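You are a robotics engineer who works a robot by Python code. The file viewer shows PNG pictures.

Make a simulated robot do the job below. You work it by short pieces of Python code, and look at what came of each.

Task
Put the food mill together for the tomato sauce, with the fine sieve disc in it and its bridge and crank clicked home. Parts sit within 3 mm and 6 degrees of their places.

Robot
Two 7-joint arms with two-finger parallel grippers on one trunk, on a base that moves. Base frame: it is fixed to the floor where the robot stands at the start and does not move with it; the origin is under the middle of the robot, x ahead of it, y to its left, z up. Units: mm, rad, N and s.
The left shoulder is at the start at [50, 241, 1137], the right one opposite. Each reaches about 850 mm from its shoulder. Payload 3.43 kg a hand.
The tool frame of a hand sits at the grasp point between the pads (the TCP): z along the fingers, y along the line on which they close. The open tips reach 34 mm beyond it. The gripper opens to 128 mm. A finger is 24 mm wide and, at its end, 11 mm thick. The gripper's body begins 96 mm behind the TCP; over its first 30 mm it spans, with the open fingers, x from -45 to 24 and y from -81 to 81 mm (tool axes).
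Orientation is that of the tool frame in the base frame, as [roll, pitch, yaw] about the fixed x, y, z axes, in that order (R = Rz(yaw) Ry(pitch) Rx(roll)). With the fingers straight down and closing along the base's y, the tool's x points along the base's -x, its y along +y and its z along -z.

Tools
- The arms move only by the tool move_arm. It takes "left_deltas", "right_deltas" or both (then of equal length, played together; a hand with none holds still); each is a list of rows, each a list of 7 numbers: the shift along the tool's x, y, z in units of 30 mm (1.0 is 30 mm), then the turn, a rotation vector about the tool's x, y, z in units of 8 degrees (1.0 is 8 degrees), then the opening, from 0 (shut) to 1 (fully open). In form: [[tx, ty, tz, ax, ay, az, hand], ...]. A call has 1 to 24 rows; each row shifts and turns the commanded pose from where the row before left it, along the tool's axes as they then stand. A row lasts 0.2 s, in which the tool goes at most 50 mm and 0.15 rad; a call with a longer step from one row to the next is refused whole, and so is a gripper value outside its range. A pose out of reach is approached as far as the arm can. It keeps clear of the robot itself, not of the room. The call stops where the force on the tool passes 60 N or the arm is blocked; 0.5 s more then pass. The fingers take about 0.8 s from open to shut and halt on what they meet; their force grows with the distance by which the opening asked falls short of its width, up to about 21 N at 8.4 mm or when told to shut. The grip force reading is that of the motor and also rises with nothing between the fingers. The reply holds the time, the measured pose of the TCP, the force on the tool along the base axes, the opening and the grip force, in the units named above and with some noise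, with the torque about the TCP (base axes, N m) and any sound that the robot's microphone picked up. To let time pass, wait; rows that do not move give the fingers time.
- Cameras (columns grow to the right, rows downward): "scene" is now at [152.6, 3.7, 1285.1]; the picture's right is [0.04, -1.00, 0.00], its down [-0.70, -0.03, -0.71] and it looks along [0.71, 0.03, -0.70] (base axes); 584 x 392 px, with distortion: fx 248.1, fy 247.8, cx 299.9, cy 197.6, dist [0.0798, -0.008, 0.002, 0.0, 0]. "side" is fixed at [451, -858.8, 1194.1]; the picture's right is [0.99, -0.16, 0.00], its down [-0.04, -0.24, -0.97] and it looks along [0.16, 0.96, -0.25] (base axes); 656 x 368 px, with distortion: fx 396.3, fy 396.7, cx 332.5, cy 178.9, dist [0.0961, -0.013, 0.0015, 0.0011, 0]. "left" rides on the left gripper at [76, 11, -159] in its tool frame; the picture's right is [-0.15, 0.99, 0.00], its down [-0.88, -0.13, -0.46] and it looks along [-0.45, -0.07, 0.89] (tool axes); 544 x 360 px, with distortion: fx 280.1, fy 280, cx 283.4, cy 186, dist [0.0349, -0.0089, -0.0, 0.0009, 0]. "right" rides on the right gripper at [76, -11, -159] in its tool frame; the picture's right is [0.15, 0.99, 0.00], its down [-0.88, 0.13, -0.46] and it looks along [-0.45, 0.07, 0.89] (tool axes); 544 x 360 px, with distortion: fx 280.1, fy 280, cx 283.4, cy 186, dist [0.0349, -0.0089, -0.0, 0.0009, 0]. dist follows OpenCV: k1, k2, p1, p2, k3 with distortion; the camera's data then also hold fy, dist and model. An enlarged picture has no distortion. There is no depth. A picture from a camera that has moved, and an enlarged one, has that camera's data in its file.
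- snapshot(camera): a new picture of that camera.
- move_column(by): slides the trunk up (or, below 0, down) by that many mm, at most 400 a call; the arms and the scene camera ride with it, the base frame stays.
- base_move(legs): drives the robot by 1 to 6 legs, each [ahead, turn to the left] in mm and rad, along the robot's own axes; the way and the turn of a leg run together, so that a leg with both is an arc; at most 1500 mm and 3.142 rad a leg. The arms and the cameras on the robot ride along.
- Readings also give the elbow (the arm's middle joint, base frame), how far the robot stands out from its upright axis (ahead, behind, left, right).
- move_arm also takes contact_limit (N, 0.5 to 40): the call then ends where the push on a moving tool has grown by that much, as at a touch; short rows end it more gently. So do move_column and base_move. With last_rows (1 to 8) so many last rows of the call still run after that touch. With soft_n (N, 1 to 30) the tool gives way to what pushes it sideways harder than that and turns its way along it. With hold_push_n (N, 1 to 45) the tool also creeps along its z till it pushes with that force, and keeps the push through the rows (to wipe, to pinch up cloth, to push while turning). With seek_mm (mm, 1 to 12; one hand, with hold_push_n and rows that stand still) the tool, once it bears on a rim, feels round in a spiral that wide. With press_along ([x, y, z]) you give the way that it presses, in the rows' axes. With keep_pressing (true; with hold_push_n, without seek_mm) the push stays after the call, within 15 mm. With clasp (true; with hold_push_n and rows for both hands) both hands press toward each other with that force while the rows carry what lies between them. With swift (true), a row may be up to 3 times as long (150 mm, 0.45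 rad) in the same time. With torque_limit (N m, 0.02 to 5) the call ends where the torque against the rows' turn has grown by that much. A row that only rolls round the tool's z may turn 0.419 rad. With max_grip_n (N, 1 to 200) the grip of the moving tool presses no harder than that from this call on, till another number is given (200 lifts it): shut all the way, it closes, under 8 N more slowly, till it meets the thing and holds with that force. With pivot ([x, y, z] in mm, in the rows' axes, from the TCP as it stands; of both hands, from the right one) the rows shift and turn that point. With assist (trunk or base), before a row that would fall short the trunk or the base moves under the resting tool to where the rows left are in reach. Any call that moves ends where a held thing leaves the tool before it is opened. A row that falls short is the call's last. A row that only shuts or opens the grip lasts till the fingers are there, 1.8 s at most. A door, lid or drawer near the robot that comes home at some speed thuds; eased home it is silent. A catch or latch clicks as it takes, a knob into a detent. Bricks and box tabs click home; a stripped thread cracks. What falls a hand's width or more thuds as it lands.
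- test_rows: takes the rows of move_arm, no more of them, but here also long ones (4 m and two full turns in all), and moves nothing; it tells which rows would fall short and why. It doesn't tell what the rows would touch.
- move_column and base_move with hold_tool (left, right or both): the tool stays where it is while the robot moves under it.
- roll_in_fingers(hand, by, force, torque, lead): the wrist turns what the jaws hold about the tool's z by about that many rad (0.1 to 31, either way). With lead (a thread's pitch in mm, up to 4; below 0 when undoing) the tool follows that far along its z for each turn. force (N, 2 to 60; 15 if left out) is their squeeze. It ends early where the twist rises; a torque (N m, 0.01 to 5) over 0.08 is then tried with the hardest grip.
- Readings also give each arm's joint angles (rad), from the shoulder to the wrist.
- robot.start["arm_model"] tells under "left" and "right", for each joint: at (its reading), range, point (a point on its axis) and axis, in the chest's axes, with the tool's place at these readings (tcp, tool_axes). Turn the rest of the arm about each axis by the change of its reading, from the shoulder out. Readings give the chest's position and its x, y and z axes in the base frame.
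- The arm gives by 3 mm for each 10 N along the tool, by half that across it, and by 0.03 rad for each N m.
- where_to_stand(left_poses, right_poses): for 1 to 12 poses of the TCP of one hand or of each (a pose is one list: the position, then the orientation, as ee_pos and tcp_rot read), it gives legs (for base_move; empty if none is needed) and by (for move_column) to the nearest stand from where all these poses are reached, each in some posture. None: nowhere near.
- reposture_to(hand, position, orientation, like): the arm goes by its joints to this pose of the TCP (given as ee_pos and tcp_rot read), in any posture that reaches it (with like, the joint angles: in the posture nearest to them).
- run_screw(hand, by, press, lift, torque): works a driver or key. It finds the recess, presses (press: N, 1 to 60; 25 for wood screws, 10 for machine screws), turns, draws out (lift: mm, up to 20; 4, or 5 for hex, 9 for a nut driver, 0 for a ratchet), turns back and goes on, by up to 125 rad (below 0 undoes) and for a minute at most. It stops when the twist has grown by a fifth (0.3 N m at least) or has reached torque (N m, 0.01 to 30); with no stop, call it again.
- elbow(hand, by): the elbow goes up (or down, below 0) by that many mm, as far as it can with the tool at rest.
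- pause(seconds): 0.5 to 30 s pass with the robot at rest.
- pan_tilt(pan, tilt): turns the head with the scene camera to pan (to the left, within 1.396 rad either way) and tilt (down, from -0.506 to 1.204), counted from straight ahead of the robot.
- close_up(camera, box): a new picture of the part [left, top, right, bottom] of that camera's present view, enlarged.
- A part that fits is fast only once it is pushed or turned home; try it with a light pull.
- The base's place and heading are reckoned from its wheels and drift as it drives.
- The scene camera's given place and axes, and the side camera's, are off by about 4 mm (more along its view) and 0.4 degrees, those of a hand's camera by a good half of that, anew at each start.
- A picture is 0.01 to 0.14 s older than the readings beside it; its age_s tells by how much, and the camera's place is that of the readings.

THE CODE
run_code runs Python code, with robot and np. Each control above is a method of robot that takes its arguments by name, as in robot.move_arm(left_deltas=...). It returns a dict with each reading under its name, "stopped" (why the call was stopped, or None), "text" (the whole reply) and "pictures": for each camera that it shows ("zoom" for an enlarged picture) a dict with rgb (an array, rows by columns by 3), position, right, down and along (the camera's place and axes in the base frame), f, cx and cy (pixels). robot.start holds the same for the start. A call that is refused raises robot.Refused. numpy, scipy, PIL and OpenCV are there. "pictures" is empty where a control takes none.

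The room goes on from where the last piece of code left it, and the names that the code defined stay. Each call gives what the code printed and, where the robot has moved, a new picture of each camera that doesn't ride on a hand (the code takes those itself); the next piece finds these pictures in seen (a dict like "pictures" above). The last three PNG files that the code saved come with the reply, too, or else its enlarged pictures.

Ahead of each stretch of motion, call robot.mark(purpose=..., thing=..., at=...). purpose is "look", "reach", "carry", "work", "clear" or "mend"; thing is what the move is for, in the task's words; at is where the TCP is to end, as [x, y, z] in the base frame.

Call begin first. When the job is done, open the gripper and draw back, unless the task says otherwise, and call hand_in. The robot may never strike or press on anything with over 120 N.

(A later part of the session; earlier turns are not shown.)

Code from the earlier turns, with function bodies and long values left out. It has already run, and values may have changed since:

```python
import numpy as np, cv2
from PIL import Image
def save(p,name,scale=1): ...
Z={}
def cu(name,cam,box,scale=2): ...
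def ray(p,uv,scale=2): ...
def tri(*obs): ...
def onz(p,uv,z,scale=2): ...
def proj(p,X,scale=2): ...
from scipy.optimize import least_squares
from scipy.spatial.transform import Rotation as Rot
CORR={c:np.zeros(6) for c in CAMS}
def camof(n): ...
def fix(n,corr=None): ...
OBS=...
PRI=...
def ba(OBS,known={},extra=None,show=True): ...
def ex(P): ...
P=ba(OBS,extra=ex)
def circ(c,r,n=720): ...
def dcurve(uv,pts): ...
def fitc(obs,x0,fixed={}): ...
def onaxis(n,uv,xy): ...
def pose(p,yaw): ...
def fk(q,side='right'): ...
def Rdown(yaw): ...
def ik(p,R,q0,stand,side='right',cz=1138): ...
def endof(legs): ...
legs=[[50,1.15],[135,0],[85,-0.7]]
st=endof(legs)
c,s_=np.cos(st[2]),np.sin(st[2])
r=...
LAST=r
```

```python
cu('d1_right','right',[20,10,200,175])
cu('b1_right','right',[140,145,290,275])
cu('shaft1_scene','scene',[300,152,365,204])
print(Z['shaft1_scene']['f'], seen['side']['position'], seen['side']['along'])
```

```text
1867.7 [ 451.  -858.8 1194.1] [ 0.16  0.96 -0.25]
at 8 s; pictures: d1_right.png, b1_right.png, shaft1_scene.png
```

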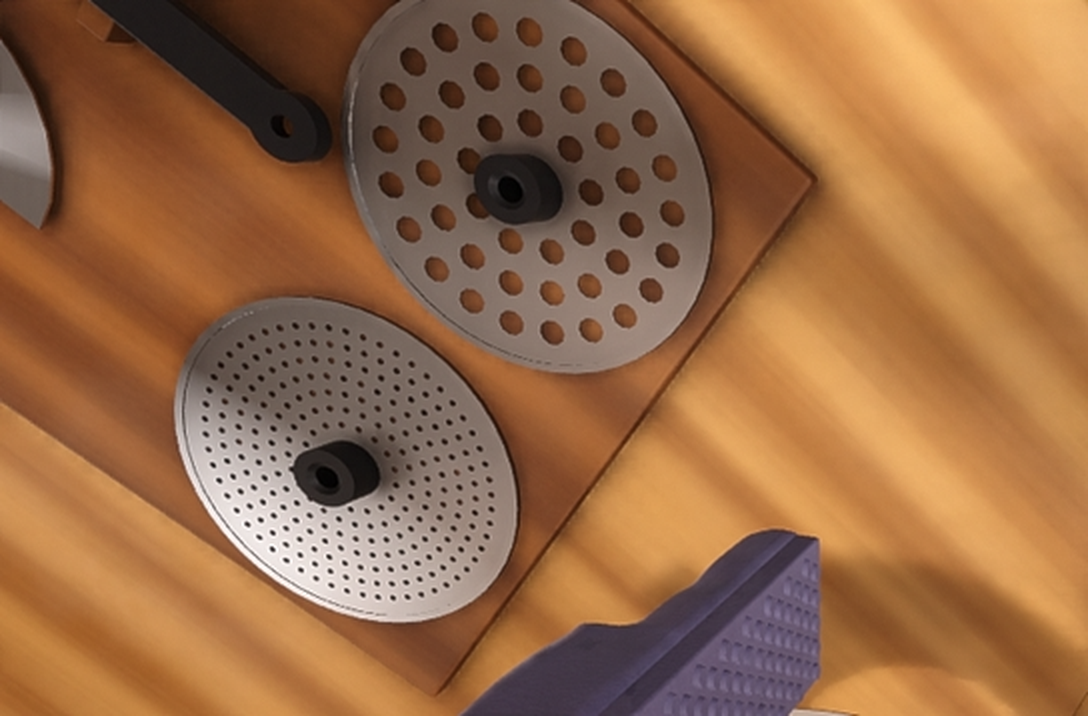

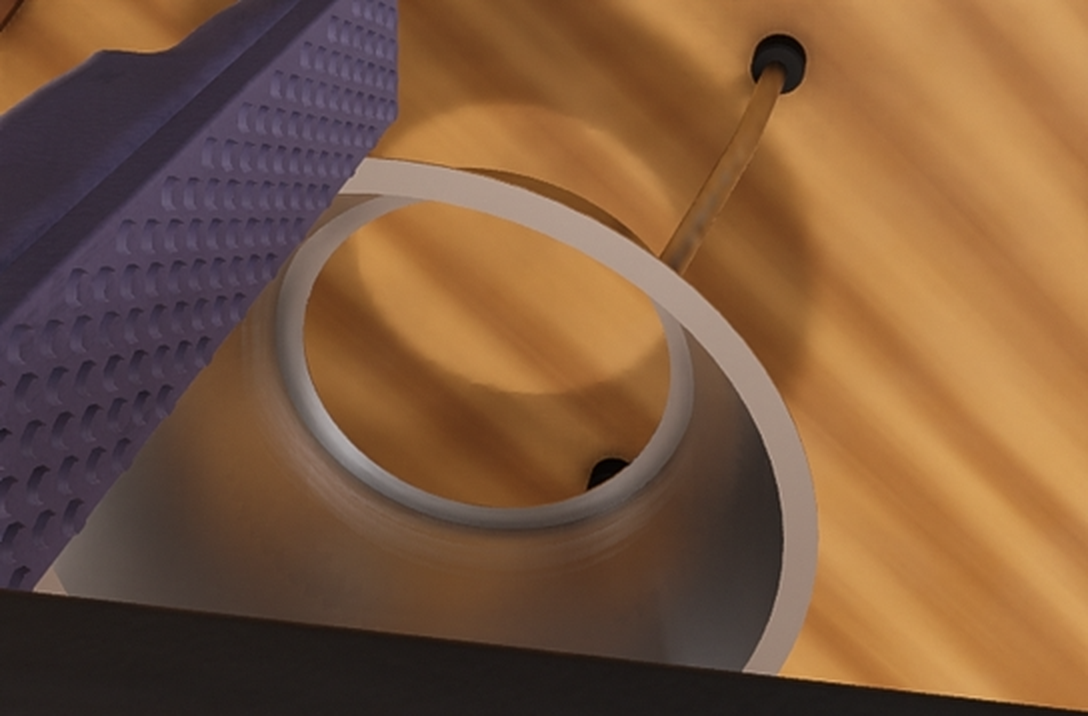

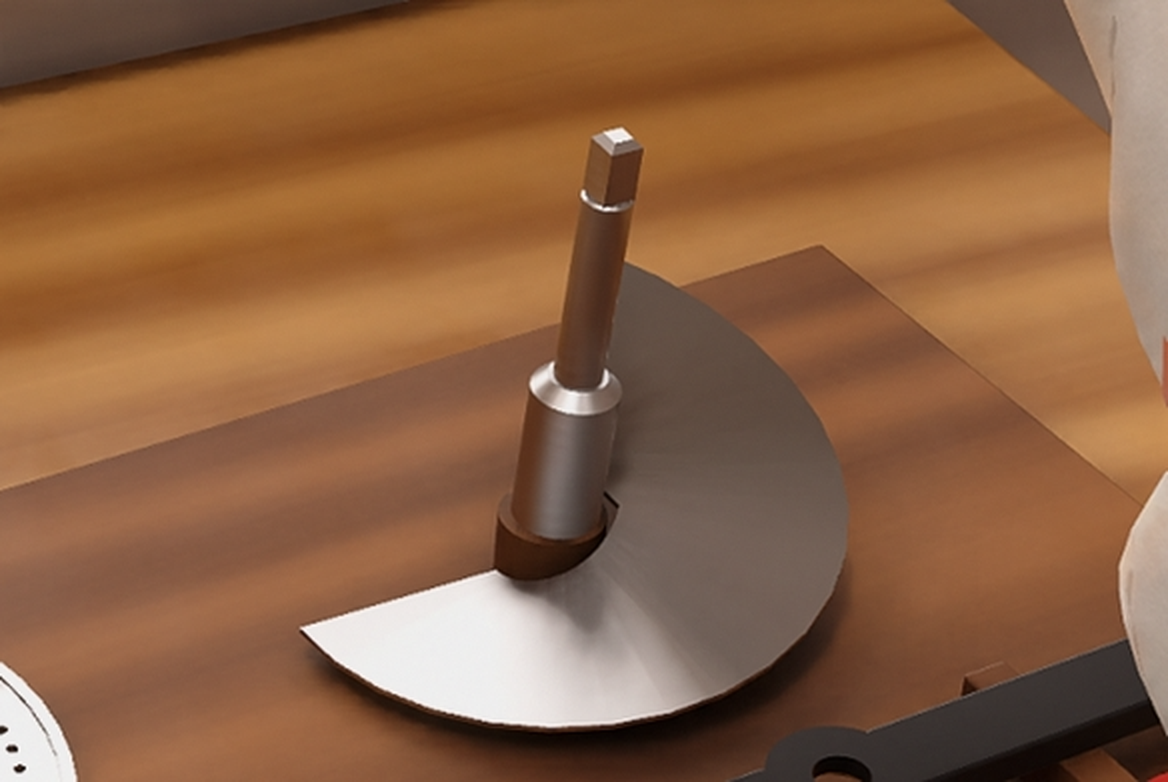

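```python
OLD={'blade_scene','bowl_scene','disc_scene','crank_scene','crank_right','all_right','all_left','board_scene','s0_scene','s0_left','s0_right'}
CORR['odo']=np.zeros(6);PRI['odo']=[8,8,.7,.0007,.0007,.02]
CORR['head']=np.zeros(6);PRI['head']=[.7,.7,.7,.002,.002,.002]
CAMS=['scene','side','left','right','odo','head']
def fix(n,corr=None):
    corr=CORR if corr is None else corr
    p=dict(Z[n]);d=corr[camof(n)]
    if camof(n)=='scene' and n not in OLD: d=d+corr['head']
    R=np.stack([p['right'],p['down'],p['along']],1)
    pos=p['position']+R@d[:3]
    R=R@Rot.from_rotvec(d[3:]).as_matrix()
    if n in OLD or camof(n)=='side':
        o=corr['odo'];Ro=Rot.from_rotvec(o[3:]).as_matrix();c=np.array([155,213,900.])
        pos=Ro@(pos-c)+c+o[:3];R=Ro@R
    p['position']=pos
    p['right'],p['down'],p['along']=R.T
    return p
def ba(OBS,known={},extra=None,show=True):
    names=list(OBS);N=6*len(CAMS)
    X0=[known[n][0] if n in known else tri(*[(fix(a),b) for a,b in OBS[n]])[0] for n in names]
    def res(x):
        corr={c:x[6*i:6*i+6] for i,c in enumerate(CAMS)}
        P={n:x[N+3*i:N+3+3*i] for i,n in enumerate(names)}
        cache={};r=[]
        for n in names:
            for a,b in OBS[n]:
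                if a not in cache: cache[a]=fix(a,corr)
                r+=list((proj(cache[a],P[n])-b)/1.5)
            if n in known: r+=list((P[n]-known[n][0])/known[n][1])
        for c in CAMS: r+=list(corr[c]/PRI[c])
        if extra: r+=list(extra(P,corr))
        return np.array(r)
    s=least_squares(res,np.concatenate([CORR[c] for c in CAMS]+X0),x_scale='jac',loss='soft_l1',f_scale=2)
    for i,c in enumerate(CAMS): CORR[c]=s.x[6*i:6*i+6]
    P={n:s.x[N+3*i:N+3+3*i] for i,n in enumerate(names)}
    cov=np.linalg.inv(s.jac.T@s.jac);sd=np.sqrt(np.diag(cov))
    if show:
        for c in CAMS: print(c,CORR[c][:3],np.degrees(CORR[c][3:]))
        for i,n in enumerate(names): print(n,P[n],'sd',sd[N+3*i:N+3+3*i].round(1),[round(float(np.linalg.norm(proj(fix(a),P[n])-b)),1) for a,b in OBS[n]])
    return P
OBS['fine']+=[('parts1_scene',(326,328)),('d1_right',(323,477))]
OBS['coarse']+=[('parts1_scene',(486,562)),('d1_right',(506,187))]
OBS['shaft']+=[('shaft1_scene',(618,135))]
OBS['bL']+=[('parts1_scene',(597,437.5)),('d1_right',(282,125))]
OBS['bC']+=[('parts1_scene',(850,346))]
OBS['cFL']+=[('d1_right',(811,180))]
OBS['cBL']+=[('parts1_scene',(106,315)),('d1_right',(436,695))]
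OBS['pinF']+=[('bowl1_scene',(103,354))]
OBS['pinFb']+=[('bowl1_scene',(124,385))]
OBS['pinN']=[('bowl1_scene',(1019,186)),('bowl_side',(592,304))]
OBS['pinNb']=[('bowl1_scene',(1022,221)),('bowl_side',(592,366))]
OBS['bladelow']=[('shaft1_scene',(300,627)),('blade_scene',(217,451)),('d1_right',(39,228))]
OBS['sleevetop']=[('shaft1_scene',(575.5,389)),('blade_scene',(559,349)),('blade_side',(598,373))]
OBS['shoulder']=[('shaft1_scene',(607.5,198)),('blade_scene',(637,173)),('blade_side',(598.5,146))]
def ex(P,corr): return [(P['bL'][2]-P['bR'][2])/.2,(P['bL'][2]-P['bC'][2])/.2,(P['fine'][2]-P['coarse'][2])/.2,(P['cFL'][2]-P['cBL'][2])/.4,(P['cFL'][2]-P['cFR'][2])/.4,(P['pinF'][2]-P['pinN'][2])/.2,(np.linalg.norm(P['pinF']-P['pinN'])-np.linalg.norm(P['bL']-P['bR']))/.3]
P=ba(OBS,extra=ex)
print('seat',fitc([('b1_right',[(303,335),(672,380),(510,507),(400,480),(330,255),(620,472)]),('bowl1_scene',[(760,387),(600,428),(493,550),(850,408)])],[755,160,910,57]))
print('seat outer',fitc([('b1_right',[(277,330),(694,390),(515,531)]),('bowl1_scene',[(760,368),(600,411),(462,550),(870,394)])],[755,160,910,64]))
print((P['pinF']+P['pinN'])/2)
```

```text
scene [-3.67 -1.05 -2.6 ] [-0.12  0.06 -0.19]
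side [ 2.9  -0.96  1.53] [0.36 0.11 0.14]
left [-1.06  1.21  0.8 ] [-0.12 -0.12  0.09]
right [ 0.69 -1.24  2.03] [0.07 0.09 0.03]
odo [-1.63  0.99 -0.26] [0.   0.01 0.28]
head [ 0.08 -0.19  0.05] [-0.01  0.    0.04]
fine [751.09 -88.86 848.79] sd [2.2 2.  2.6] [1.1, 0.3, 0.4, 0.8]
coarse [614.76 -62.61 848.8 ] sd [1.7 1.7 2.6] [0.7, 0.4, 0.3, 0.7, 0.8, 0.9]
shaft [ 705.46 -261.89  936.03] sd [2.1 2.5 2.3] [0.6, 1.0, 0.6]
bL [ 636.69 -131.09  850.5 ] sd [1.8 1.9 2.6] [0.4, 0.4, 0.4, 0.6, 0.6, 0.2]
bC [ 615.39 -241.64  850.45] sd [1.9 2.3 2.6] [1.5, 0.3, 0.5, 1.1, 0.6]
bR [ 594.12 -352.05  850.51] sd [2.  2.7 2.6] [1.0, 0.9, 1.1]
knob [ 553.49 -258.06  876.43] sd [1.7 2.3 2.5] [1.8, 0.9, 0.8]
chub [ 526.4  -324.88  847.27] sd [1.8 2.6 2.6] [2.0, 1.0, 0.6]
pinF [ 786.47  271.25 1002.88] sd [2.5 1.4 2.2] [0.8, 0.5, 2.0]
pinFb [787.15 271.66 990.99] sd [2.6 1.5 2.3] [0.6, 0.9, 1.7]
bladetip [ 745.86 -306.07  872.95] sd [2.3 2.7 2.5] [1.5, 1.1]
cFL [558.8   19.16 829.51] sd [1.5 1.4 2.7] [1.0, 0.6, 1.0, 1.8, 1.7]
cBL [833.85 -33.48 829.5 ] sd [2.6 1.9 2.7] [0.4, 0.9, 1.4, 2.5]
cFR [ 489.18 -344.37  829.66] sd [1.8 2.6 2.6] [0.5, 0.6]
pinN [ 712.47   58.77 1002.91] sd [2.1 1.5 2.2] [0.5, 0.6]
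pinNb [713.21  60.03 990.42] sd [2.1 1.5 2.2] [0.4, 0.3]
bladelow [ 722.22 -202.86  837.34] sd [2.3 2.4 2.7] [0.5, 0.7, 0.2]
sleevetop [ 708.97 -261.2   877.14] sd [2.1 2.5 2.5] [0.3, 0.9, 0.9]
shoulder [ 706.32 -261.82  922.21] sd [2.1 2.5 2.4] [0.7, 1.2, 0.6]
seat (array([752.65, 165.5 , 906.43,  56.66]), array([-0.2,  1.9,  0.3,  1.6, -0.5,  0.4, -0.4,  1.5, -3.3, -0.2]))
seat outer (array([754.04, 165.72, 906.34,  64.45]), array([-0.9,  1. ,  2.3,  1.3, -0.9, -2.1,  0.2]))
[ 749.47  165.01 1002.9 ]
at 8 s; pictures: none, as the robot has not moved
```

```python
from scipy.spatial.transform import Slerp
def cur(r=None):
    r=r or LAST
    return np.array(r['right_ee_pos'],float),Rot.from_euler('xyz',r['right_tcp_rot']).as_matrix()
def yawof(R): return np.degrees(np.arctan2(-R[0,1],R[1,1]))
def rounded(pts,rad):
    pts=[np.array(p,float) for p in pts];out=[pts[0]]
    for i in range(1,len(pts)-1):
        a,b,c=pts[i-1],pts[i],pts[i+1]
        la,lc=np.linalg.norm(a-b),np.linalg.norm(c-b)
        ra=min(rad,la*(0.999 if i==1 else .5));rc=min(rad,lc*(0.999 if i==len(pts)-2 else .5))
        p0=b+(a-b)/la*ra;p2=b+(c-b)/lc*rc
        for t in np.linspace(0,1,12): out.append((1-t)**2*p0+2*t*(1-t)*b+t*t*p2)
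    out.append(pts[-1]);return np.array(out)
GRIP=1.0
def plan(way,R1=None,g=None,step=38,rad=60,n=None,start=None,turn=(0,1),gspan=(0,1),ease=True):
    p0,R0=start or cur();R1=R0 if R1 is None else R1;g1=GRIP if g is None else g
    path=rounded([p0]+list(way),rad);s=np.r_[0,np.cumsum(np.linalg.norm(np.diff(path,axis=0),axis=1))]
    ang=np.linalg.norm(Rot.from_matrix(R0.T@R1).as_rotvec())
    if n is None: n=int(np.ceil(max(s[-1]/step,ang/.135/(turn[1]-turn[0]))+(2 if ease else 0)))
    w=np.ones(n)
    if ease and n>=4: w[[0,-1]]=.33;w[[1,-2]]=.7
    u=np.cumsum(w)/w.sum();sl=Slerp([0,1],Rot.from_matrix([R0,R1]))
    rows=[];p,R=p0,R0
    for t in u:
        q=np.array([np.interp(t*s[-1],s,path[:,k]) for k in range(3)])
        Q=sl(np.clip((t-turn[0])/(turn[1]-turn[0]),0,1)).as_matrix()
        gg=GRIP+(g1-GRIP)*np.clip((t-gspan[0])/(gspan[1]-gspan[0]),0,1)
        rows.append([*map(float,R.T@(q-p)/30),*map(float,np.degrees(Rot.from_matrix(R.T@Q).as_rotvec())/8),float(np.clip(gg,0,1))]);p,R=q,Q
    return rows
def brief(r):
    p,R=cur(r)
    print('t',r['t'],'stop',r['stopped'],'pos',p,'yaw %.2f'%yawof(R),'zaxis',np.round(R[:,2]*57.3,2)[:2],'F',r['right_ft_force'],'T',r['right_wrist_torque'],'open',r['right_opening'],'grip',r['right_grasp_force'],'q',r['right_joint angles'],'chest',r['chest position'])
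    for l in r['text'].split('\n'):
        if not l.startswith(('t:','left_','right_ee','right_tcp','right_ft','right_wrist','right_open','right_grasp','right_joint','right_elbow','trunk','robot x','stands','chest','head')): print('   >>',l)
def run(rows,**k):
    global LAST,GRIP
    r=robot.move_arm(right_deltas=rows,**k);LAST=r;GRIP=rows[-1][6];brief(r);return r
rows=plan([(690,-40,1100),(751,-89,1010),(751,-89,915)],Rdown(-79),g=0.38,turn=(0,.9))
print(len(rows),robot.test_rows(right_deltas=rows)['text'])
robot.mark(purpose='reach',thing='fine sieve disc',at=[751,-89,869])
r=run(rows)
print(r['pictures'].keys())
Z['a2_right']=robot.snapshot(camera='right')['pictures']['right'];save(Z['a2_right'],'a2.png',2)
```

```text
17 every row is in reach
t 12.0 stop None pos [751.9 -90.3 914.3] yaw -78.82 zaxis [ 0.11 -0.39] F [0.8, 0.6, 0.7] T [0.01, 0.0, 0.02] open 50.1 grip 0.0 q [1.955, 1.414, -1.97, 1.569, -1.518, 1.553, -1.19] chest [156.5, 211.4, 1137.9]
   >> right joints allow a turn about the tool's z of: [4.189, -1.745]
dict_keys([])
at 12 s; pictures: scene, side, a2.png
```

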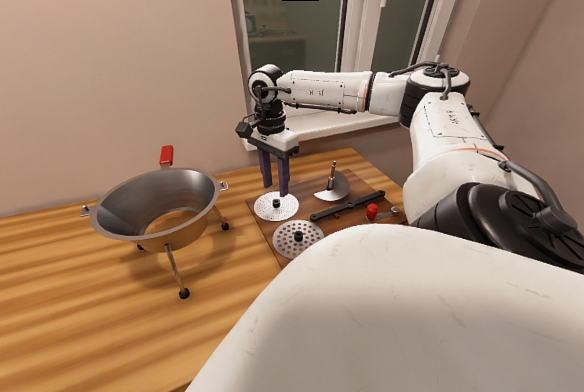

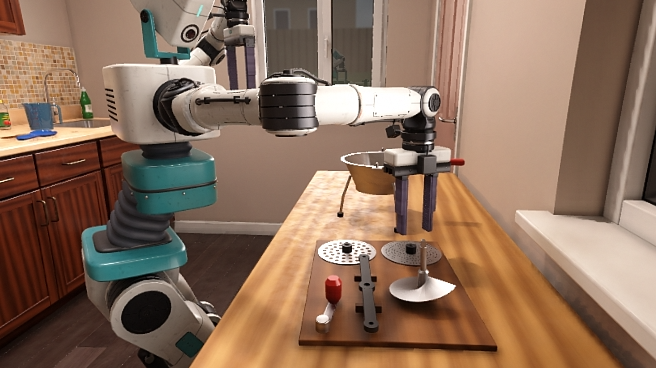

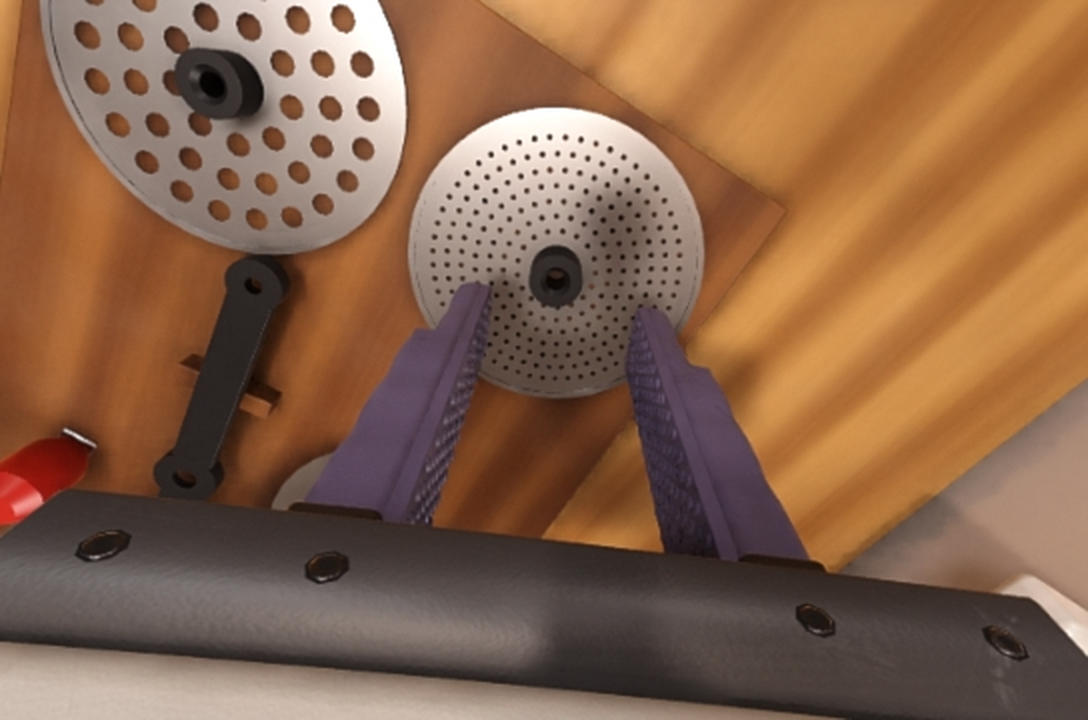

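```python
from PIL import ImageDraw
def over(n,pts=[],curves=[],scale=2,col=(0,255,0)):
    p=Z[n];im=Image.fromarray(np.asarray(p['rgb']).astype(np.uint8));im=im.resize((im.width*scale,im.height*scale),Image.LANCZOS);d=ImageDraw.Draw(im)
    for X in pts:
        u,v=proj(fix(n),X,scale);d.ellipse([u-2,v-2,u+2,v+2],outline=col)
    for C in curves: d.line([tuple(a) for a in proj(fix(n),C,scale)],fill=col)
    im.save(n+'.png')
def tips(r=None):
    r=r or LAST;p,R=cur(r);w=r['right_opening']/2
    return [p+R@np.array([a,b*w,34]) for a in(-12,12) for b in(-1,1)]
cu('f2_side','side',[370,205,470,270]);over('f2_side',tips())
cu('f2_scene','scene',[240,165,320,225]);over('f2_scene',tips())
cu('f2_right','right',[215,110,345,200]);over('f2_right',tips()+[P['fine']])
for n in ['f2_side','f2_scene','f2_right']: print(n,proj(fix(n),np.array(tips()+[P['fine']])).tolist())
for n in ['fine','coarse','bL','bC','cBL']: print(n,proj(fix('a2_right'),P[n]))
R2=LAST
```

```text
f2_side [[488.0141471234268, 349.3077027285374], [724.3154257166896, 313.59156530339146], [422.3779882496501, 304.977086635667], [654.0112511350778, 271.01205295143654], [557.697735165685, 463.35194597646]]
f2_scene [[653.2610830606502, 371.06362912231964], [483.6958957528532, 277.2817696404656], [572.4948732128303, 426.81213800598863], [402.42078334742797, 329.049547866097], [531.2374457331913, 470.53901788241916]]
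f2_right [[257.50436325595786, 494.860893048156], [781.3618458905585, 564.4559262063692], [279.76247124238233, 251.69325889031774], [831.1340855732889, 329.0806647996632], [539.9774964788659, 281.00484330824406]]
fine [559.35 291.12]
coarse [218.72  99.32]
bL [262.78 295.29]
bC [193.85 483.86]
cBL [787.32 220.31]
at 12 s; pictures: f2_side.png, f2_scene.png, f2_right.png
```

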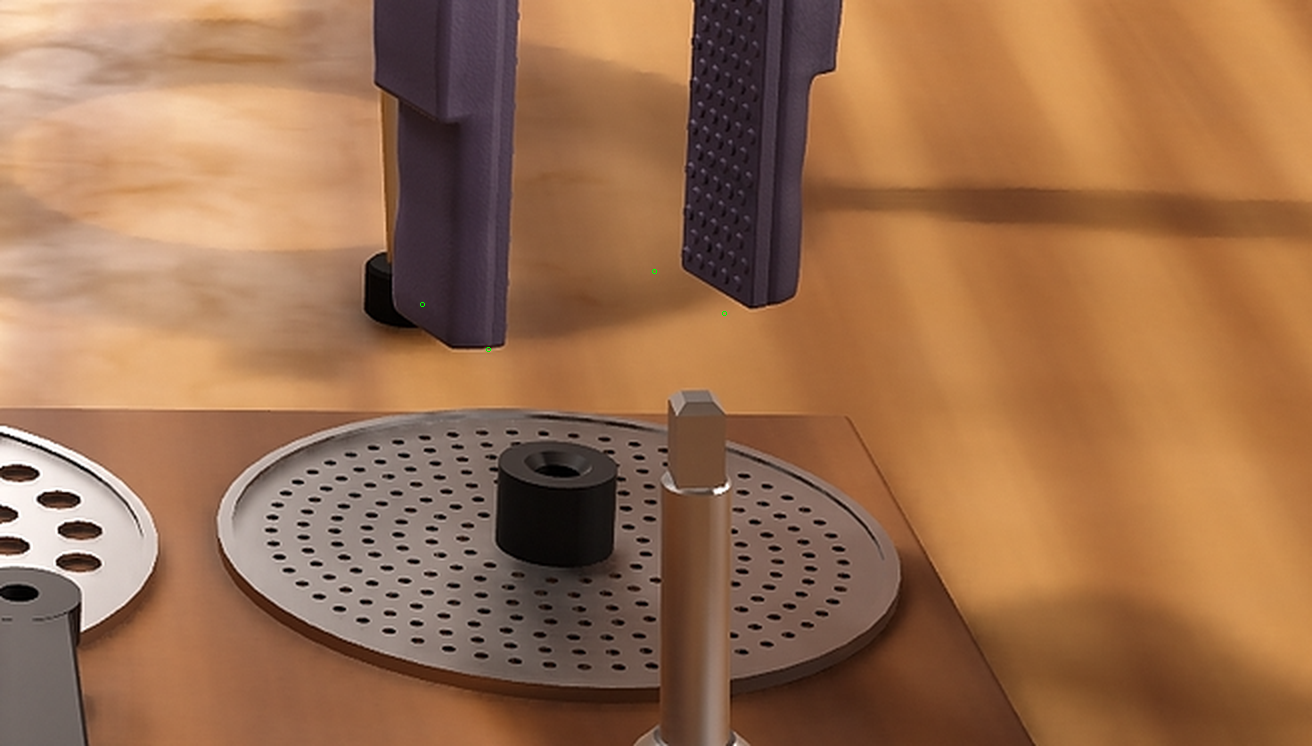

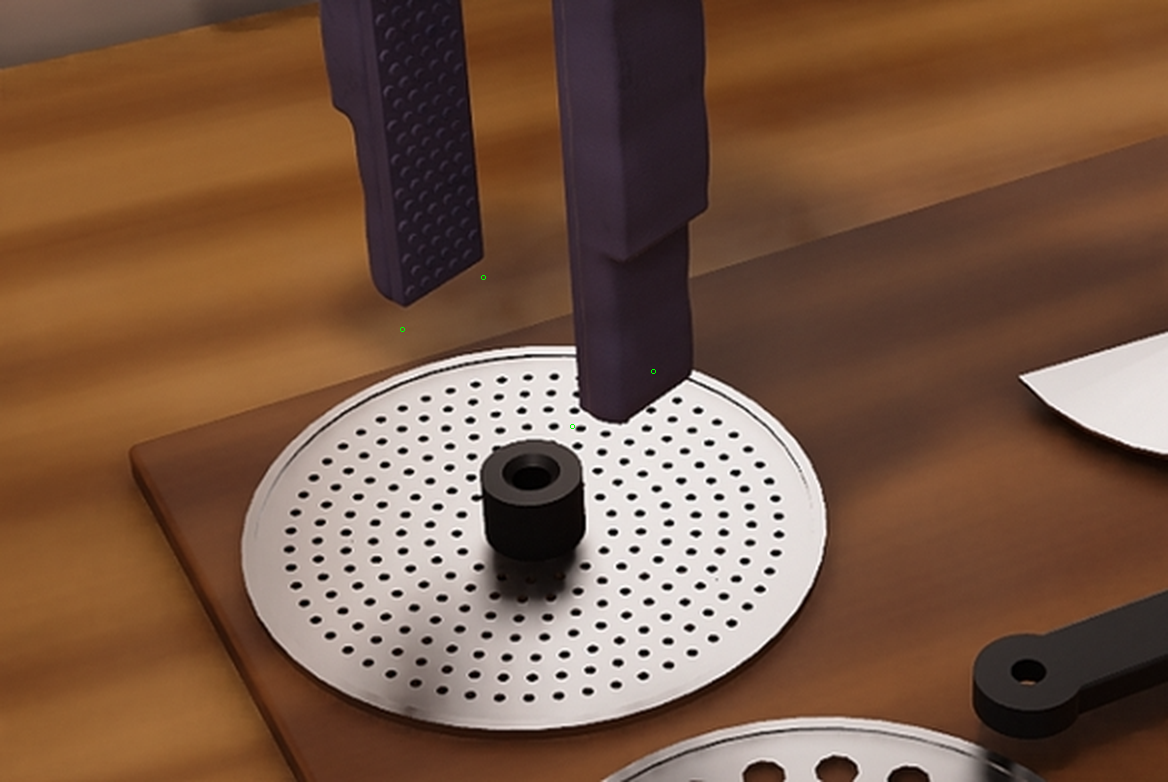

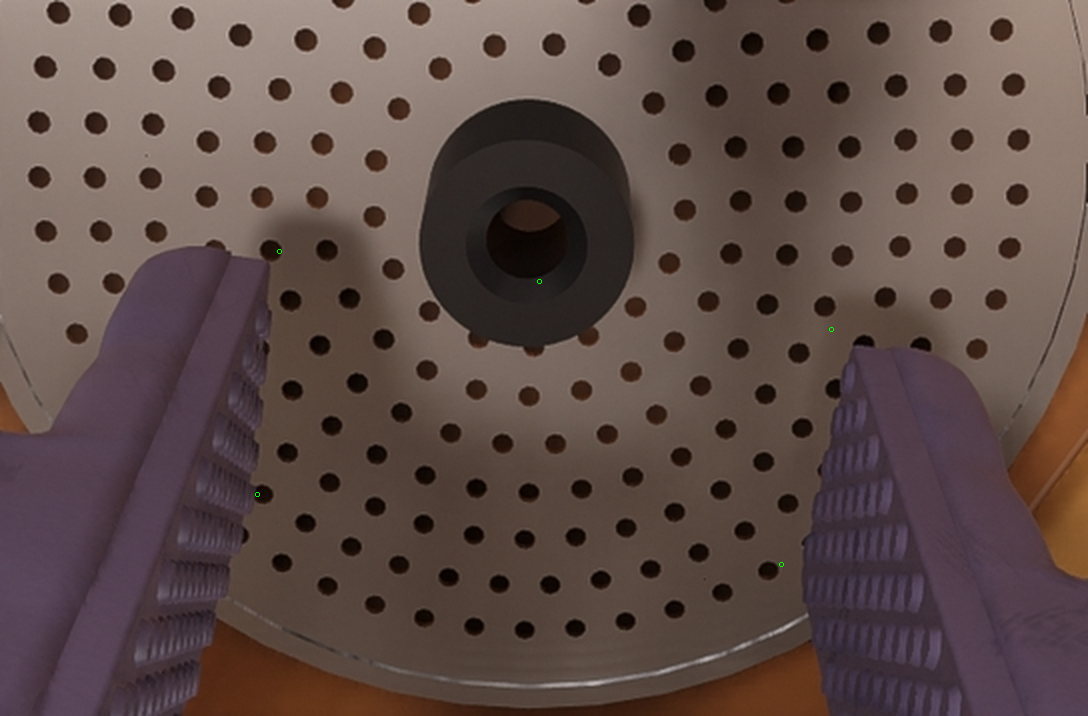

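```python
HP={};PICPOSE={}
def addpose(h,r,pics,init=None):
    HP[h]=r
    if h not in CAMS: CAMS.append(h)
    CORR[h]=np.zeros(6) if init is None else CORR[init].copy();PRI[h]=[2.5,2.5,2.5,.005,.005,.005]
    for n in pics: PICPOSE[n]=h
def hand(h,corr=None):
    corr=CORR if corr is None else corr
    p,R=cur(HP[h]);return p+corr[h][:3],Rot.from_rotvec(corr[h][3:]).as_matrix()@R
def fix(n,corr=None):
    corr=CORR if corr is None else corr
    p=dict(Z[n]);d=corr[camof(n)]
    if camof(n)=='scene' and n not in OLD: d=d+corr['head']
    R=np.stack([p['right'],p['down'],p['along']],1)
    pos=p['position']+R@d[:3]
    R=R@Rot.from_rotvec(d[3:]).as_matrix()
    if n in PICPOSE:
        h=PICPOSE[n];c=cur(HP[h])[0];Ro=Rot.from_rotvec(corr[h][3:]).as_matrix()
        pos=Ro@(pos-c)+c+corr[h][:3];R=Ro@R
    if n in OLD or camof(n)=='side':
        o=corr['odo'];Ro=Rot.from_rotvec(o[3:]).as_matrix();c=np.array([155,213,900.])
        pos=Ro@(pos-c)+c+o[:3];R=Ro@R
    p['position']=pos
    p['right'],p['down'],p['along']=R.T
    return p
addpose('h0',robot.start,['crank_right','all_right','s0_right'])
r1=dict(right_ee_pos=[528.2,179.6,1159.7],right_tcp_rot=[3.139,0,-2.712],right_opening=128.)
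addpose('h1',r1,['a1_right','d1_right','b1_right'])
addpose('h2',R2,['a2_right','f2_right'])
OBS['fine']+=[('f2_right',(527,243))]
OBS['coarse']+=[('a2_right',(207,83))]
OBS['bL']+=[('a2_right',(253,285))]
OBS['bC']+=[('a2_right',(184,477))]
OBS['cBL']+=[('a2_right',(784,208))]
TIP=[('h2','f2_side',-12,-1,(503,346)),('h2','f2_side',-12,1,(752,308)),('h2','f2_side',12,1,(683,268)),
('h2','f2_scene',-12,1,(484,259)),('h2','f2_scene',12,1,(405,307)),('h2','f2_scene',12,-1,(580,407)),
('h2','f2_right',12,-1,(269,261)),('h2','f2_right',12,1,(853,346)),
('h1','a1_right',12,-1,(377,270)),('h1','a1_right',12,1,(746,322)),('h1','a1_right',-12,-1,(378,335)),('h1','a1_right',-12,1,(727,379))]
CAMS.append('tip');CORR['tip']=np.zeros(6);PRI['tip']=[.7,2,.3,.01,.01,.01]
def tipres(corr):
    r=[];t=corr['tip']
    for h,n,a,b,uv in TIP:
        p,R=hand(h,corr);X=p+R@np.array([a+np.sign(a)*t[0],b*(HP[h]['right_opening']/2+t[1]),34+t[2]])
        r+=list((proj(fix(n,corr),X)-uv)/2)
    return r
def ex2(P,corr): return ex(P,corr)+tipres(corr)+list((corr['h0']-corr['h1'])/[1,1,.5,.002,.002,.001])
import time;t0=time.time()
P=ba(OBS,extra=ex2);print(np.round(tipres(CORR),1)*2,time.time()-t0)
p,R=hand('h2');print('hub in tool',R.T@(P['fine']-p))
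```

```text
scene [-3.75  0.88 -1.87] [-0.15 -0.   -0.21]
side [2.2  0.71 3.44] [0.36 0.05 0.16]
left [-0.91  0.41  1.65] [-0.01 -0.09  0.09]
right [-0.12 -2.99  5.13] [ 0.    0.24 -0.11]
odo [-0.82  1.64 -0.3 ] [0.01 0.01 0.29]
head [ 0.09 -0.08  0.02] [-0.01 -0.    0.03]
h0 [-1.3   0.38  0.66] [-0.   -0.01 -0.08]
h1 [-1.39  0.72  0.76] [-0.02 -0.05 -0.08]
h2 [ 2.18 -1.6  -0.08] [-0.15 -0.16  0.04]
tip [-0.15  1.08 -0.09] [-0. -0.  0.]
fine [750.39 -86.93 846.98] sd [1.7 1.6 1.6] [0.7, 0.6, 0.9, 1.2, 0.6]
coarse [614.06 -61.   847.02] sd [1.4 1.4 1.6] [0.6, 0.6, 0.3, 0.8, 0.5, 1.1, 0.5]
shaft [ 704.91 -259.95  934.11] sd [1.7 1.9 1.5] [0.6, 0.9, 0.6]
bL [ 636.01 -129.32  848.74] sd [1.5 1.6 1.6] [0.6, 0.4, 0.5, 0.6, 0.4, 0.3, 0.6]
bC [ 614.84 -239.77  848.7 ] sd [1.6 1.8 1.6] [1.4, 0.2, 0.7, 1.2, 0.6, 0.9]
bR [ 593.76 -350.05  848.73] sd [1.7 2.  1.6] [1.0, 0.8, 0.7]
knob [ 553.06 -256.3   874.67] sd [1.5 1.8 1.5] [1.6, 1.1, 0.5]
chub [ 526.09 -323.01  845.53] sd [1.6 1.9 1.6] [2.0, 1.1, 0.6]
pinF [ 785.24  272.56 1001.03] sd [1.9 1.6 1.5] [0.8, 0.5, 1.8]
pinFb [785.94 273.   989.14] sd [2.  1.6 1.5] [0.6, 0.9, 1.9]
bladetip [ 745.31 -303.98  871.05] sd [1.8 2.  1.6] [1.6, 1.2]
cFL [558.09  20.57 827.82] sd [1.4 1.3 1.6] [1.0, 0.6, 1.1, 1.7, 1.6]
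cBL [832.55 -31.59 827.76] sd [1.9 1.6 1.6] [0.7, 2.0, 1.5, 2.1, 3.1]
cFR [ 488.93 -342.53  827.97] sd [1.7 2.  1.6] [0.6, 0.6]
pinN [ 711.58   60.24 1001.04] sd [1.6 1.4 1.4] [0.6, 0.5]
pinNb [712.3   61.47 988.56] sd [1.6 1.4 1.4] [0.4, 0.3]
bladelow [ 721.6  -200.93  835.47] sd [1.8 1.8 1.8] [0.8, 0.6, 0.4]
sleevetop [ 708.39 -259.23  875.28] sd [1.7 1.9 1.5] [0.3, 0.8, 0.8]
shoulder [ 705.76 -259.87  920.3 ] sd [1.7 1.9 1.5] [0.7, 1.1, 0.5]
[ 2.4  0.6  0.6  0.6 -0.8 -1.2  0.6 -3.2 -0.4 -0.2  1.8  1.2 -2.4  1.6
 -2.4 -0.2  9.8 -5.8  9.  -4.6  8.6 -7.2  8.8 -3.4] 4.185331344604492
hub in tool [ 6.27 -2.83 67.17]
at 12 s; pictures: none, as the robot has not moved
```

```python
for n,h in PICPOSE.items():
    p,R=cur(HP[h]);z=Z[n]
    print(n,R.T@(z['position']-p),np.round(R.T@z['along']*100,2),np.round(R.T@z['right']*100,2))
for h,n,a,b,uv in TIP:
    if 'right' in n:
        p,R=hand(h);c,d=ray(fix(n),uv);c=R.T@(c-p);d=R.T@d
        print(n,a,b,c+d*(34-c[2])/d[2])
print(proj(fix('a2_right'),P['fine']))
im=Image.open('a1.png');Image.fromarray(np.hstack([np.array(im.crop((320,240,420,400)).resize((500,800),Image.BICUBIC)),np.array(im.crop((700,240,800,400)).resize((500,800),Image.BICUBIC))])).save('t.png')
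```

```text
crank_right [  75.89  -10.29 -159.82] [-45.1    6.77  89.  ] [14.65 98.92 -0.1 ]
all_right [  75.89  -10.29 -159.82] [-45.1    6.77  89.  ] [14.65 98.92 -0.1 ]
s0_right [  75.89  -10.29 -159.82] [-45.1    6.77  89.  ] [14.65 98.92 -0.1 ]
a1_right [  74.78  -12.51 -159.83] [-45.12   6.61  89.  ] [14.69 98.91  0.11]
d1_right [  74.78  -12.51 -159.83] [-45.12   6.61  89.  ] [14.69 98.91  0.11]
b1_right [  74.78  -12.51 -159.83] [-45.12   6.61  89.  ] [14.69 98.91  0.11]
a2_right [  77.21   -9.39 -160.15] [-45.06   6.66  89.02] [14.57 98.93 -0.02]
f2_right [  77.21   -9.39 -160.15] [-45.06   6.66  89.02] [14.57 98.93 -0.02]
f2_right 12 -1 [ 11.99 -25.94  34.  ]
f2_right 12 1 [11.83 26.38 34.  ]
a1_right 12 -1 [  9.25 -68.38  34.  ]
a1_right 12 1 [ 9.68 62.46 34.  ]
a1_right -12 -1 [-15.2  -68.13  34.  ]
a1_right -12 1 [-13.75  62.22  34.  ]
[555.96 281.62]
at 12 s; pictures: t.png
```

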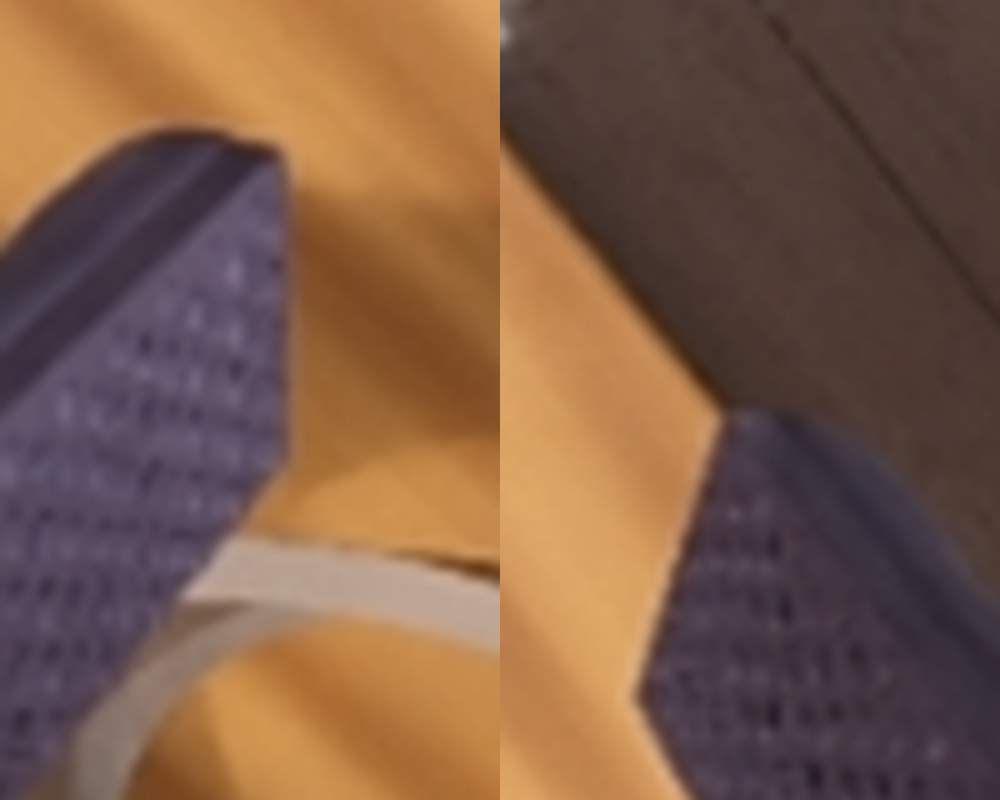

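```python
CT=np.array([76,-11,-159.5])
al=np.array([-.451,.0668,.890]);al/=np.linalg.norm(al);ri=np.array([.1465,.9892,0]);ri-=al*(al@ri);ri/=np.linalg.norm(ri);CR=np.stack([ri,np.cross(al,ri),al],1)
HC={}
def campose(z):
    R=np.stack([z['right'],z['down'],z['along']],1)@CR.T;U,_,V=np.linalg.svd(R);R=U@V
    return z['position']-R@CT,R
for n,h in PICPOSE.items(): HC[h]=campose(Z[n])
def addpose(h,r,pics,init=None):
    HP[h]=r;HC[h]=campose(Z[pics[0]])
    if h not in CAMS: CAMS.append(h)
    CORR[h]=np.zeros(6) if init is None else CORR[init].copy();PRI[h]=[2.,2.,2.,.004,.004,.004]
    for n in pics: PICPOSE[n]=h
def hand(h,corr=None):
    corr=CORR if corr is None else corr
    p,R=HC[h];return p+corr[h][:3],Rot.from_rotvec(corr[h][3:]).as_matrix()@R
P=ba(OBS,extra=ex2);print(np.round(tipres(CORR),1)*2)
for h in HC:
    p,R=hand(h);print(h,'true-read',p-cur(HP[h])[0],np.degrees(Rot.from_matrix(R@cur(HP[h])[1].T).as_rotvec()))
print('hub in tool',R.T@(P['fine']-p),P['fine']-p)
```

```text
scene [-4.11  0.78 -1.8 ] [-0.15 -0.01 -0.22]
side [1.79 0.01 5.17] [0.36 0.03 0.16]
left [-0.82  0.38  1.67] [-0.   -0.07  0.08]
right [ 1.63 -3.33  4.77] [ 0.02  0.16 -0.06]
odo [-0.39  1.96 -0.3 ] [0.   0.01 0.28]
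head [ 0.08 -0.07 -0.06] [-0.02 -0.    0.03]
h0 [-0.6  -0.07  0.47] [ 0.01 -0.03 -0.01]
h1 [-0.47  0.3   0.55] [ 0.01 -0.08 -0.01]
h2 [ 0.37 -2.2   0.01] [-0.07 -0.15  0.07]
tip [-0.42  1.01 -0.08] [ 0.  0. -0.]
fine [749.74 -86.19 847.87] sd [1.6 1.6 1.6] [1.0, 0.6, 0.6, 1.0, 0.4]
coarse [613.7  -60.22 847.9 ] sd [1.4 1.4 1.6] [0.7, 0.6, 0.3, 0.8, 0.5, 1.1, 0.3]
shaft [ 704.43 -258.78  934.81] sd [1.6 1.9 1.5] [0.6, 0.9, 0.6]
bL [ 635.61 -128.41  849.61] sd [1.4 1.6 1.6] [0.6, 0.4, 0.5, 0.6, 0.4, 0.3, 0.5]
bC [ 614.5  -238.65  849.56] sd [1.5 1.8 1.6] [1.4, 0.2, 0.7, 1.3, 0.5, 1.2]
bR [ 593.47 -348.74  849.59] sd [1.6 2.  1.6] [1.0, 0.8, 0.8]
knob [ 552.83 -255.13  875.48] sd [1.5 1.8 1.5] [1.7, 1.1, 0.6]
chub [ 525.91 -321.73  846.4 ] sd [1.6 1.9 1.6] [2.0, 1.1, 0.7]
pinF [ 784.54  272.75 1001.61] sd [1.9 1.6 1.5] [0.8, 0.5, 1.8]
pinFb [785.23 273.19 989.74] sd [1.9 1.6 1.5] [0.6, 0.9, 1.9]
bladetip [ 744.74 -302.75  871.86] sd [1.7 2.  1.6] [1.6, 1.2]
cFL [557.81  21.21 828.73] sd [1.3 1.3 1.6] [1.0, 0.6, 1.1, 1.7, 1.5]
cBL [831.78 -30.88 828.66] sd [1.8 1.6 1.6] [0.7, 2.0, 1.4, 2.0, 3.1]
cFR [ 488.82 -341.22  828.87] sd [1.6 2.  1.6] [0.6, 0.7]
pinN [ 711.04   60.82 1001.62] sd [1.5 1.4 1.4] [0.6, 0.6]
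pinNb [711.76  62.05 989.17] sd [1.5 1.4 1.4] [0.4, 0.2]
bladelow [ 721.06 -199.89  836.36] sd [1.7 1.9 1.8] [0.7, 0.7, 0.2]
sleevetop [ 707.9  -258.06  876.08] sd [1.6 1.9 1.5] [0.4, 0.8, 0.9]
shoulder [ 705.28 -258.71  921.02] sd [1.6 1.9 1.5] [0.7, 1.1, 0.5]
[ 1.8  0.4 -0.   0.4  0.  -0.6 -0.8 -2.  -0.2 -0.4  1.6  1.  -0.   0.6
 -0.  -1.2  0.6 -0.2 -1.4  0.  -0.  -3.4 -0.4 -0.4]
h0 true-read [-0.51  0.8   0.79] [ 0.07 -0.02 -0.01]
h1 true-read [ 1.36 -0.67  0.89] [-0.04 -0.12  0.02]
h2 true-read [ 1.67 -0.63  0.62] [-0.04 -0.15  0.02]
hub in tool [ 5.95 -3.03 66.99] [ -3.83   4.74 -67.05]
at 12 s; pictures: none, as the robot has not moved
```

```python
p,R=cur()
tgt=p+[-3.8,4.7,-47.2];print(tgt)
rows=plan([p+[-3.8,4.7,-25],tgt],step=14,rad=15)
r=run(rows)
if not r['stopped'] and np.linalg.norm(cur()[0]-tgt)<2.5:
    r=run([[0,0,0,0,0,0,0.]])
cu('g3_right','right',[180,70,380,220]);cu('g3_side','side',[370,205,470,270])
print(campose(Z['g3_right'])[0])
```

```text
[748.1 -85.6 867.1]
t 13.6 stop None pos [748.4 -85.1 868.6] yaw -78.82 zaxis [ 0.03 -0.34] F [-0.5, 1.0, -0.7] T [0.01, 0.01, 0.0] open 50.1 grip 0.1 q [1.941, 1.401, -2.1, 1.59, -1.518, 1.408, -1.168] chest [156.6, 211.4, 1137.1]
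   >> right joints allow a turn about the tool's z of: [4.189, -1.745]
t 14.5 stop None pos [748.4 -85.1 868.5] yaw -78.82 zaxis [ 0.16 -0.32] F [0.4, 0.0, -0.5] T [0.01, 0.04, 0.0] open 19.9 grip 21.0 q [1.941, 1.401, -2.1, 1.59, -1.518, 1.408, -1.168] chest [156.5, 211.4, 1137.1]
   >> right_mean force: [-0.02, -0.12, 0.02]
   >> right joints allow a turn about the tool's z of: [4.189, -1.745]
[749.23 -83.75 868.08]
at 15 s; pictures: scene, side, g3_right.png, g3_side.png
```

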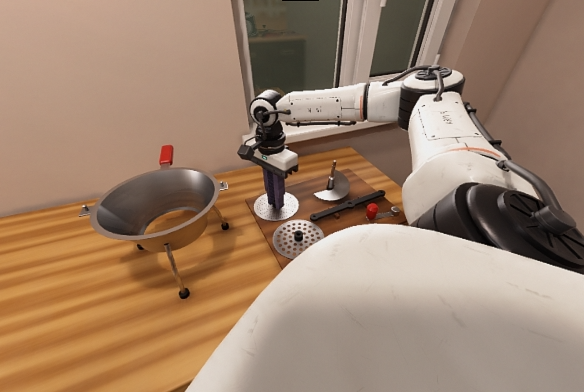

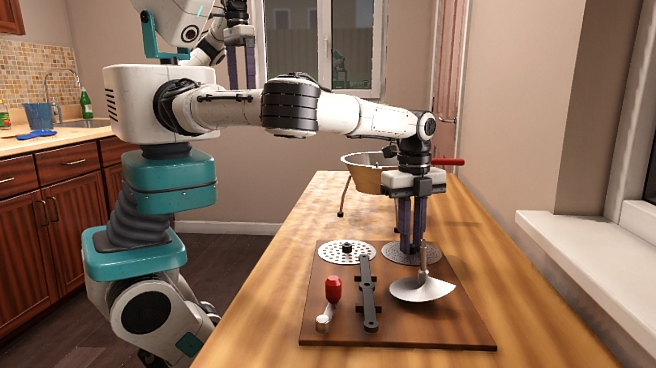

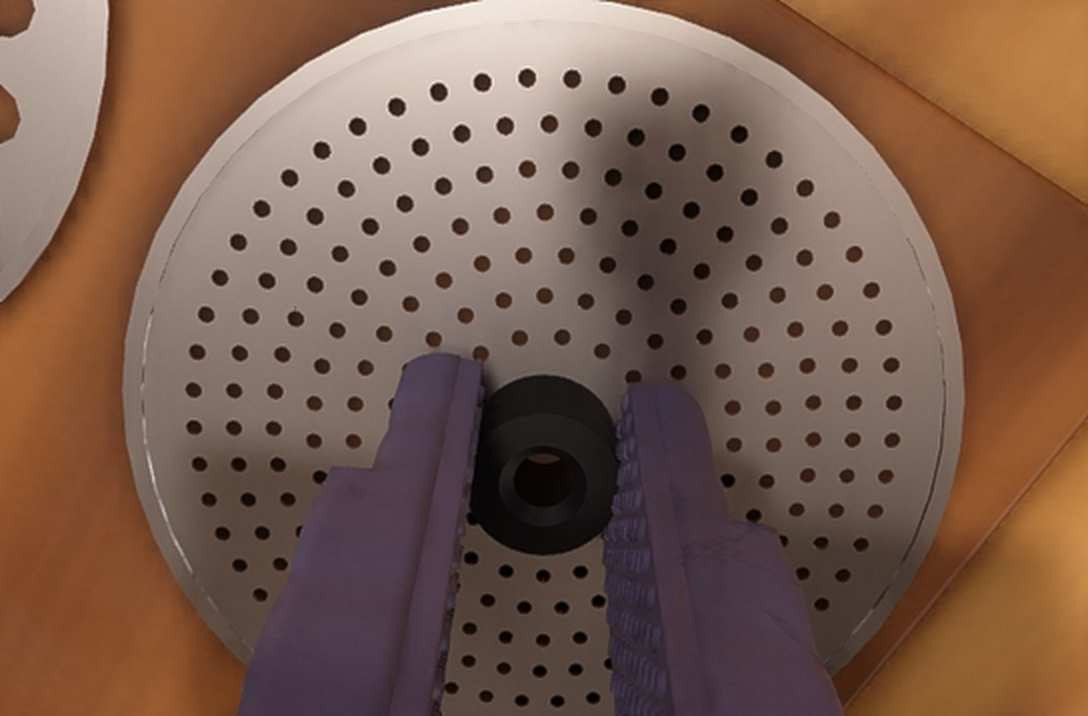

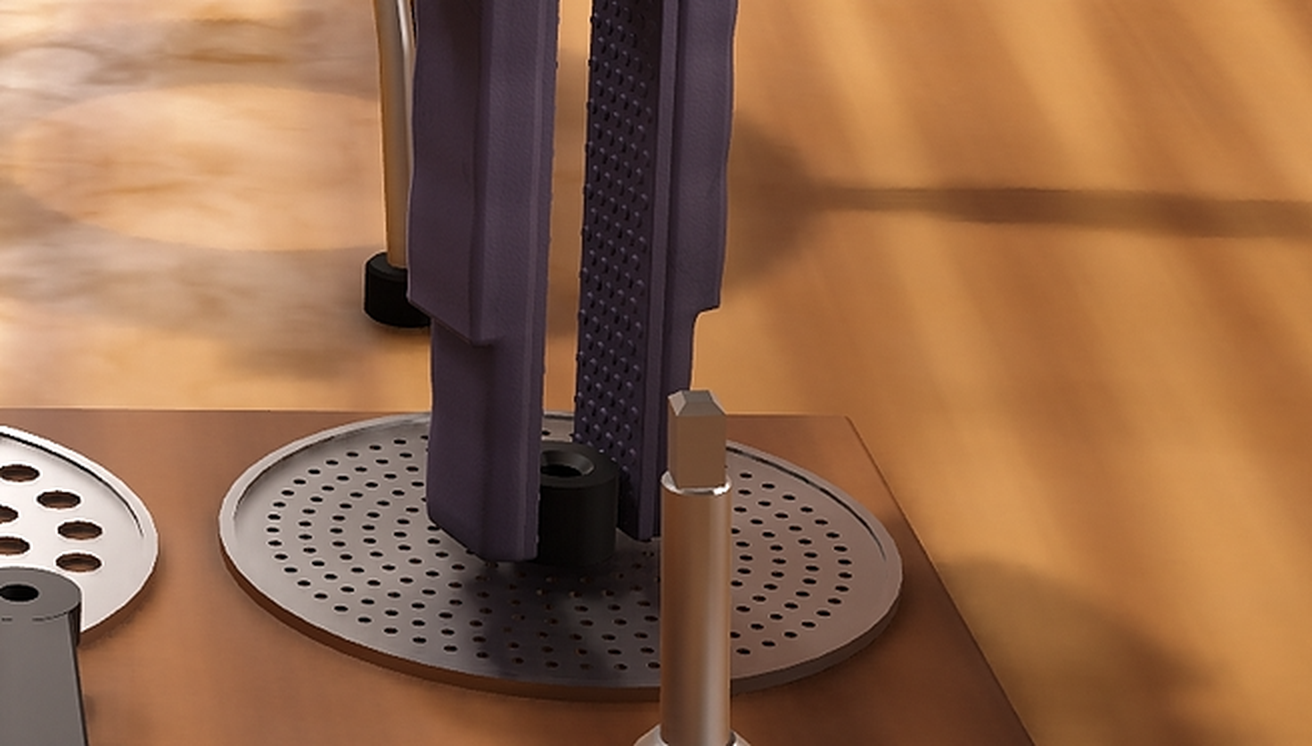

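```python
C=(P['pinF']+P['pinN']+P['pinFb']+P['pinNb'])/4;print(C)
p,R=cur()
robot.mark(purpose='carry',thing='fine sieve disc',at=[747,167,950])
rows=plan([(p[0],p[1],1078),(747,167.5,1078),(747,167.5,990)],Rdown(-79),step=32,rad=65)
print(len(rows),robot.test_rows(right_deltas=rows)['text'])
r=run(rows)
cu('g4_right','right',[130,10,430,260]);cu('g4_side','side',[330,138,435,198]);cu('g4_scene','scene',[70,155,240,265])
print(campose(Z['g4_right'])[0])
```

```text
[748.14 167.2  995.54]
18 every row is in reach
t 18.5 stop None pos [746.3 167.1 991.4] yaw -78.76 zaxis [-0.4   0.09] F [-0.1, 0.1, -0.7] T [0.0, 0.06, -0.01] open 19.9 grip 21.0 q [1.976, 0.792, -1.895, 1.47, -1.286, 1.573, -0.705] chest [156.8, 212.2, 1136.4]
   >> right joints allow a turn about the tool's z of: [3.84, -2.269]
[747.71 167.18 990.3 ]
at 18 s; pictures: scene, side, g4_right.png, g4_side.png, g4_scene.png
```

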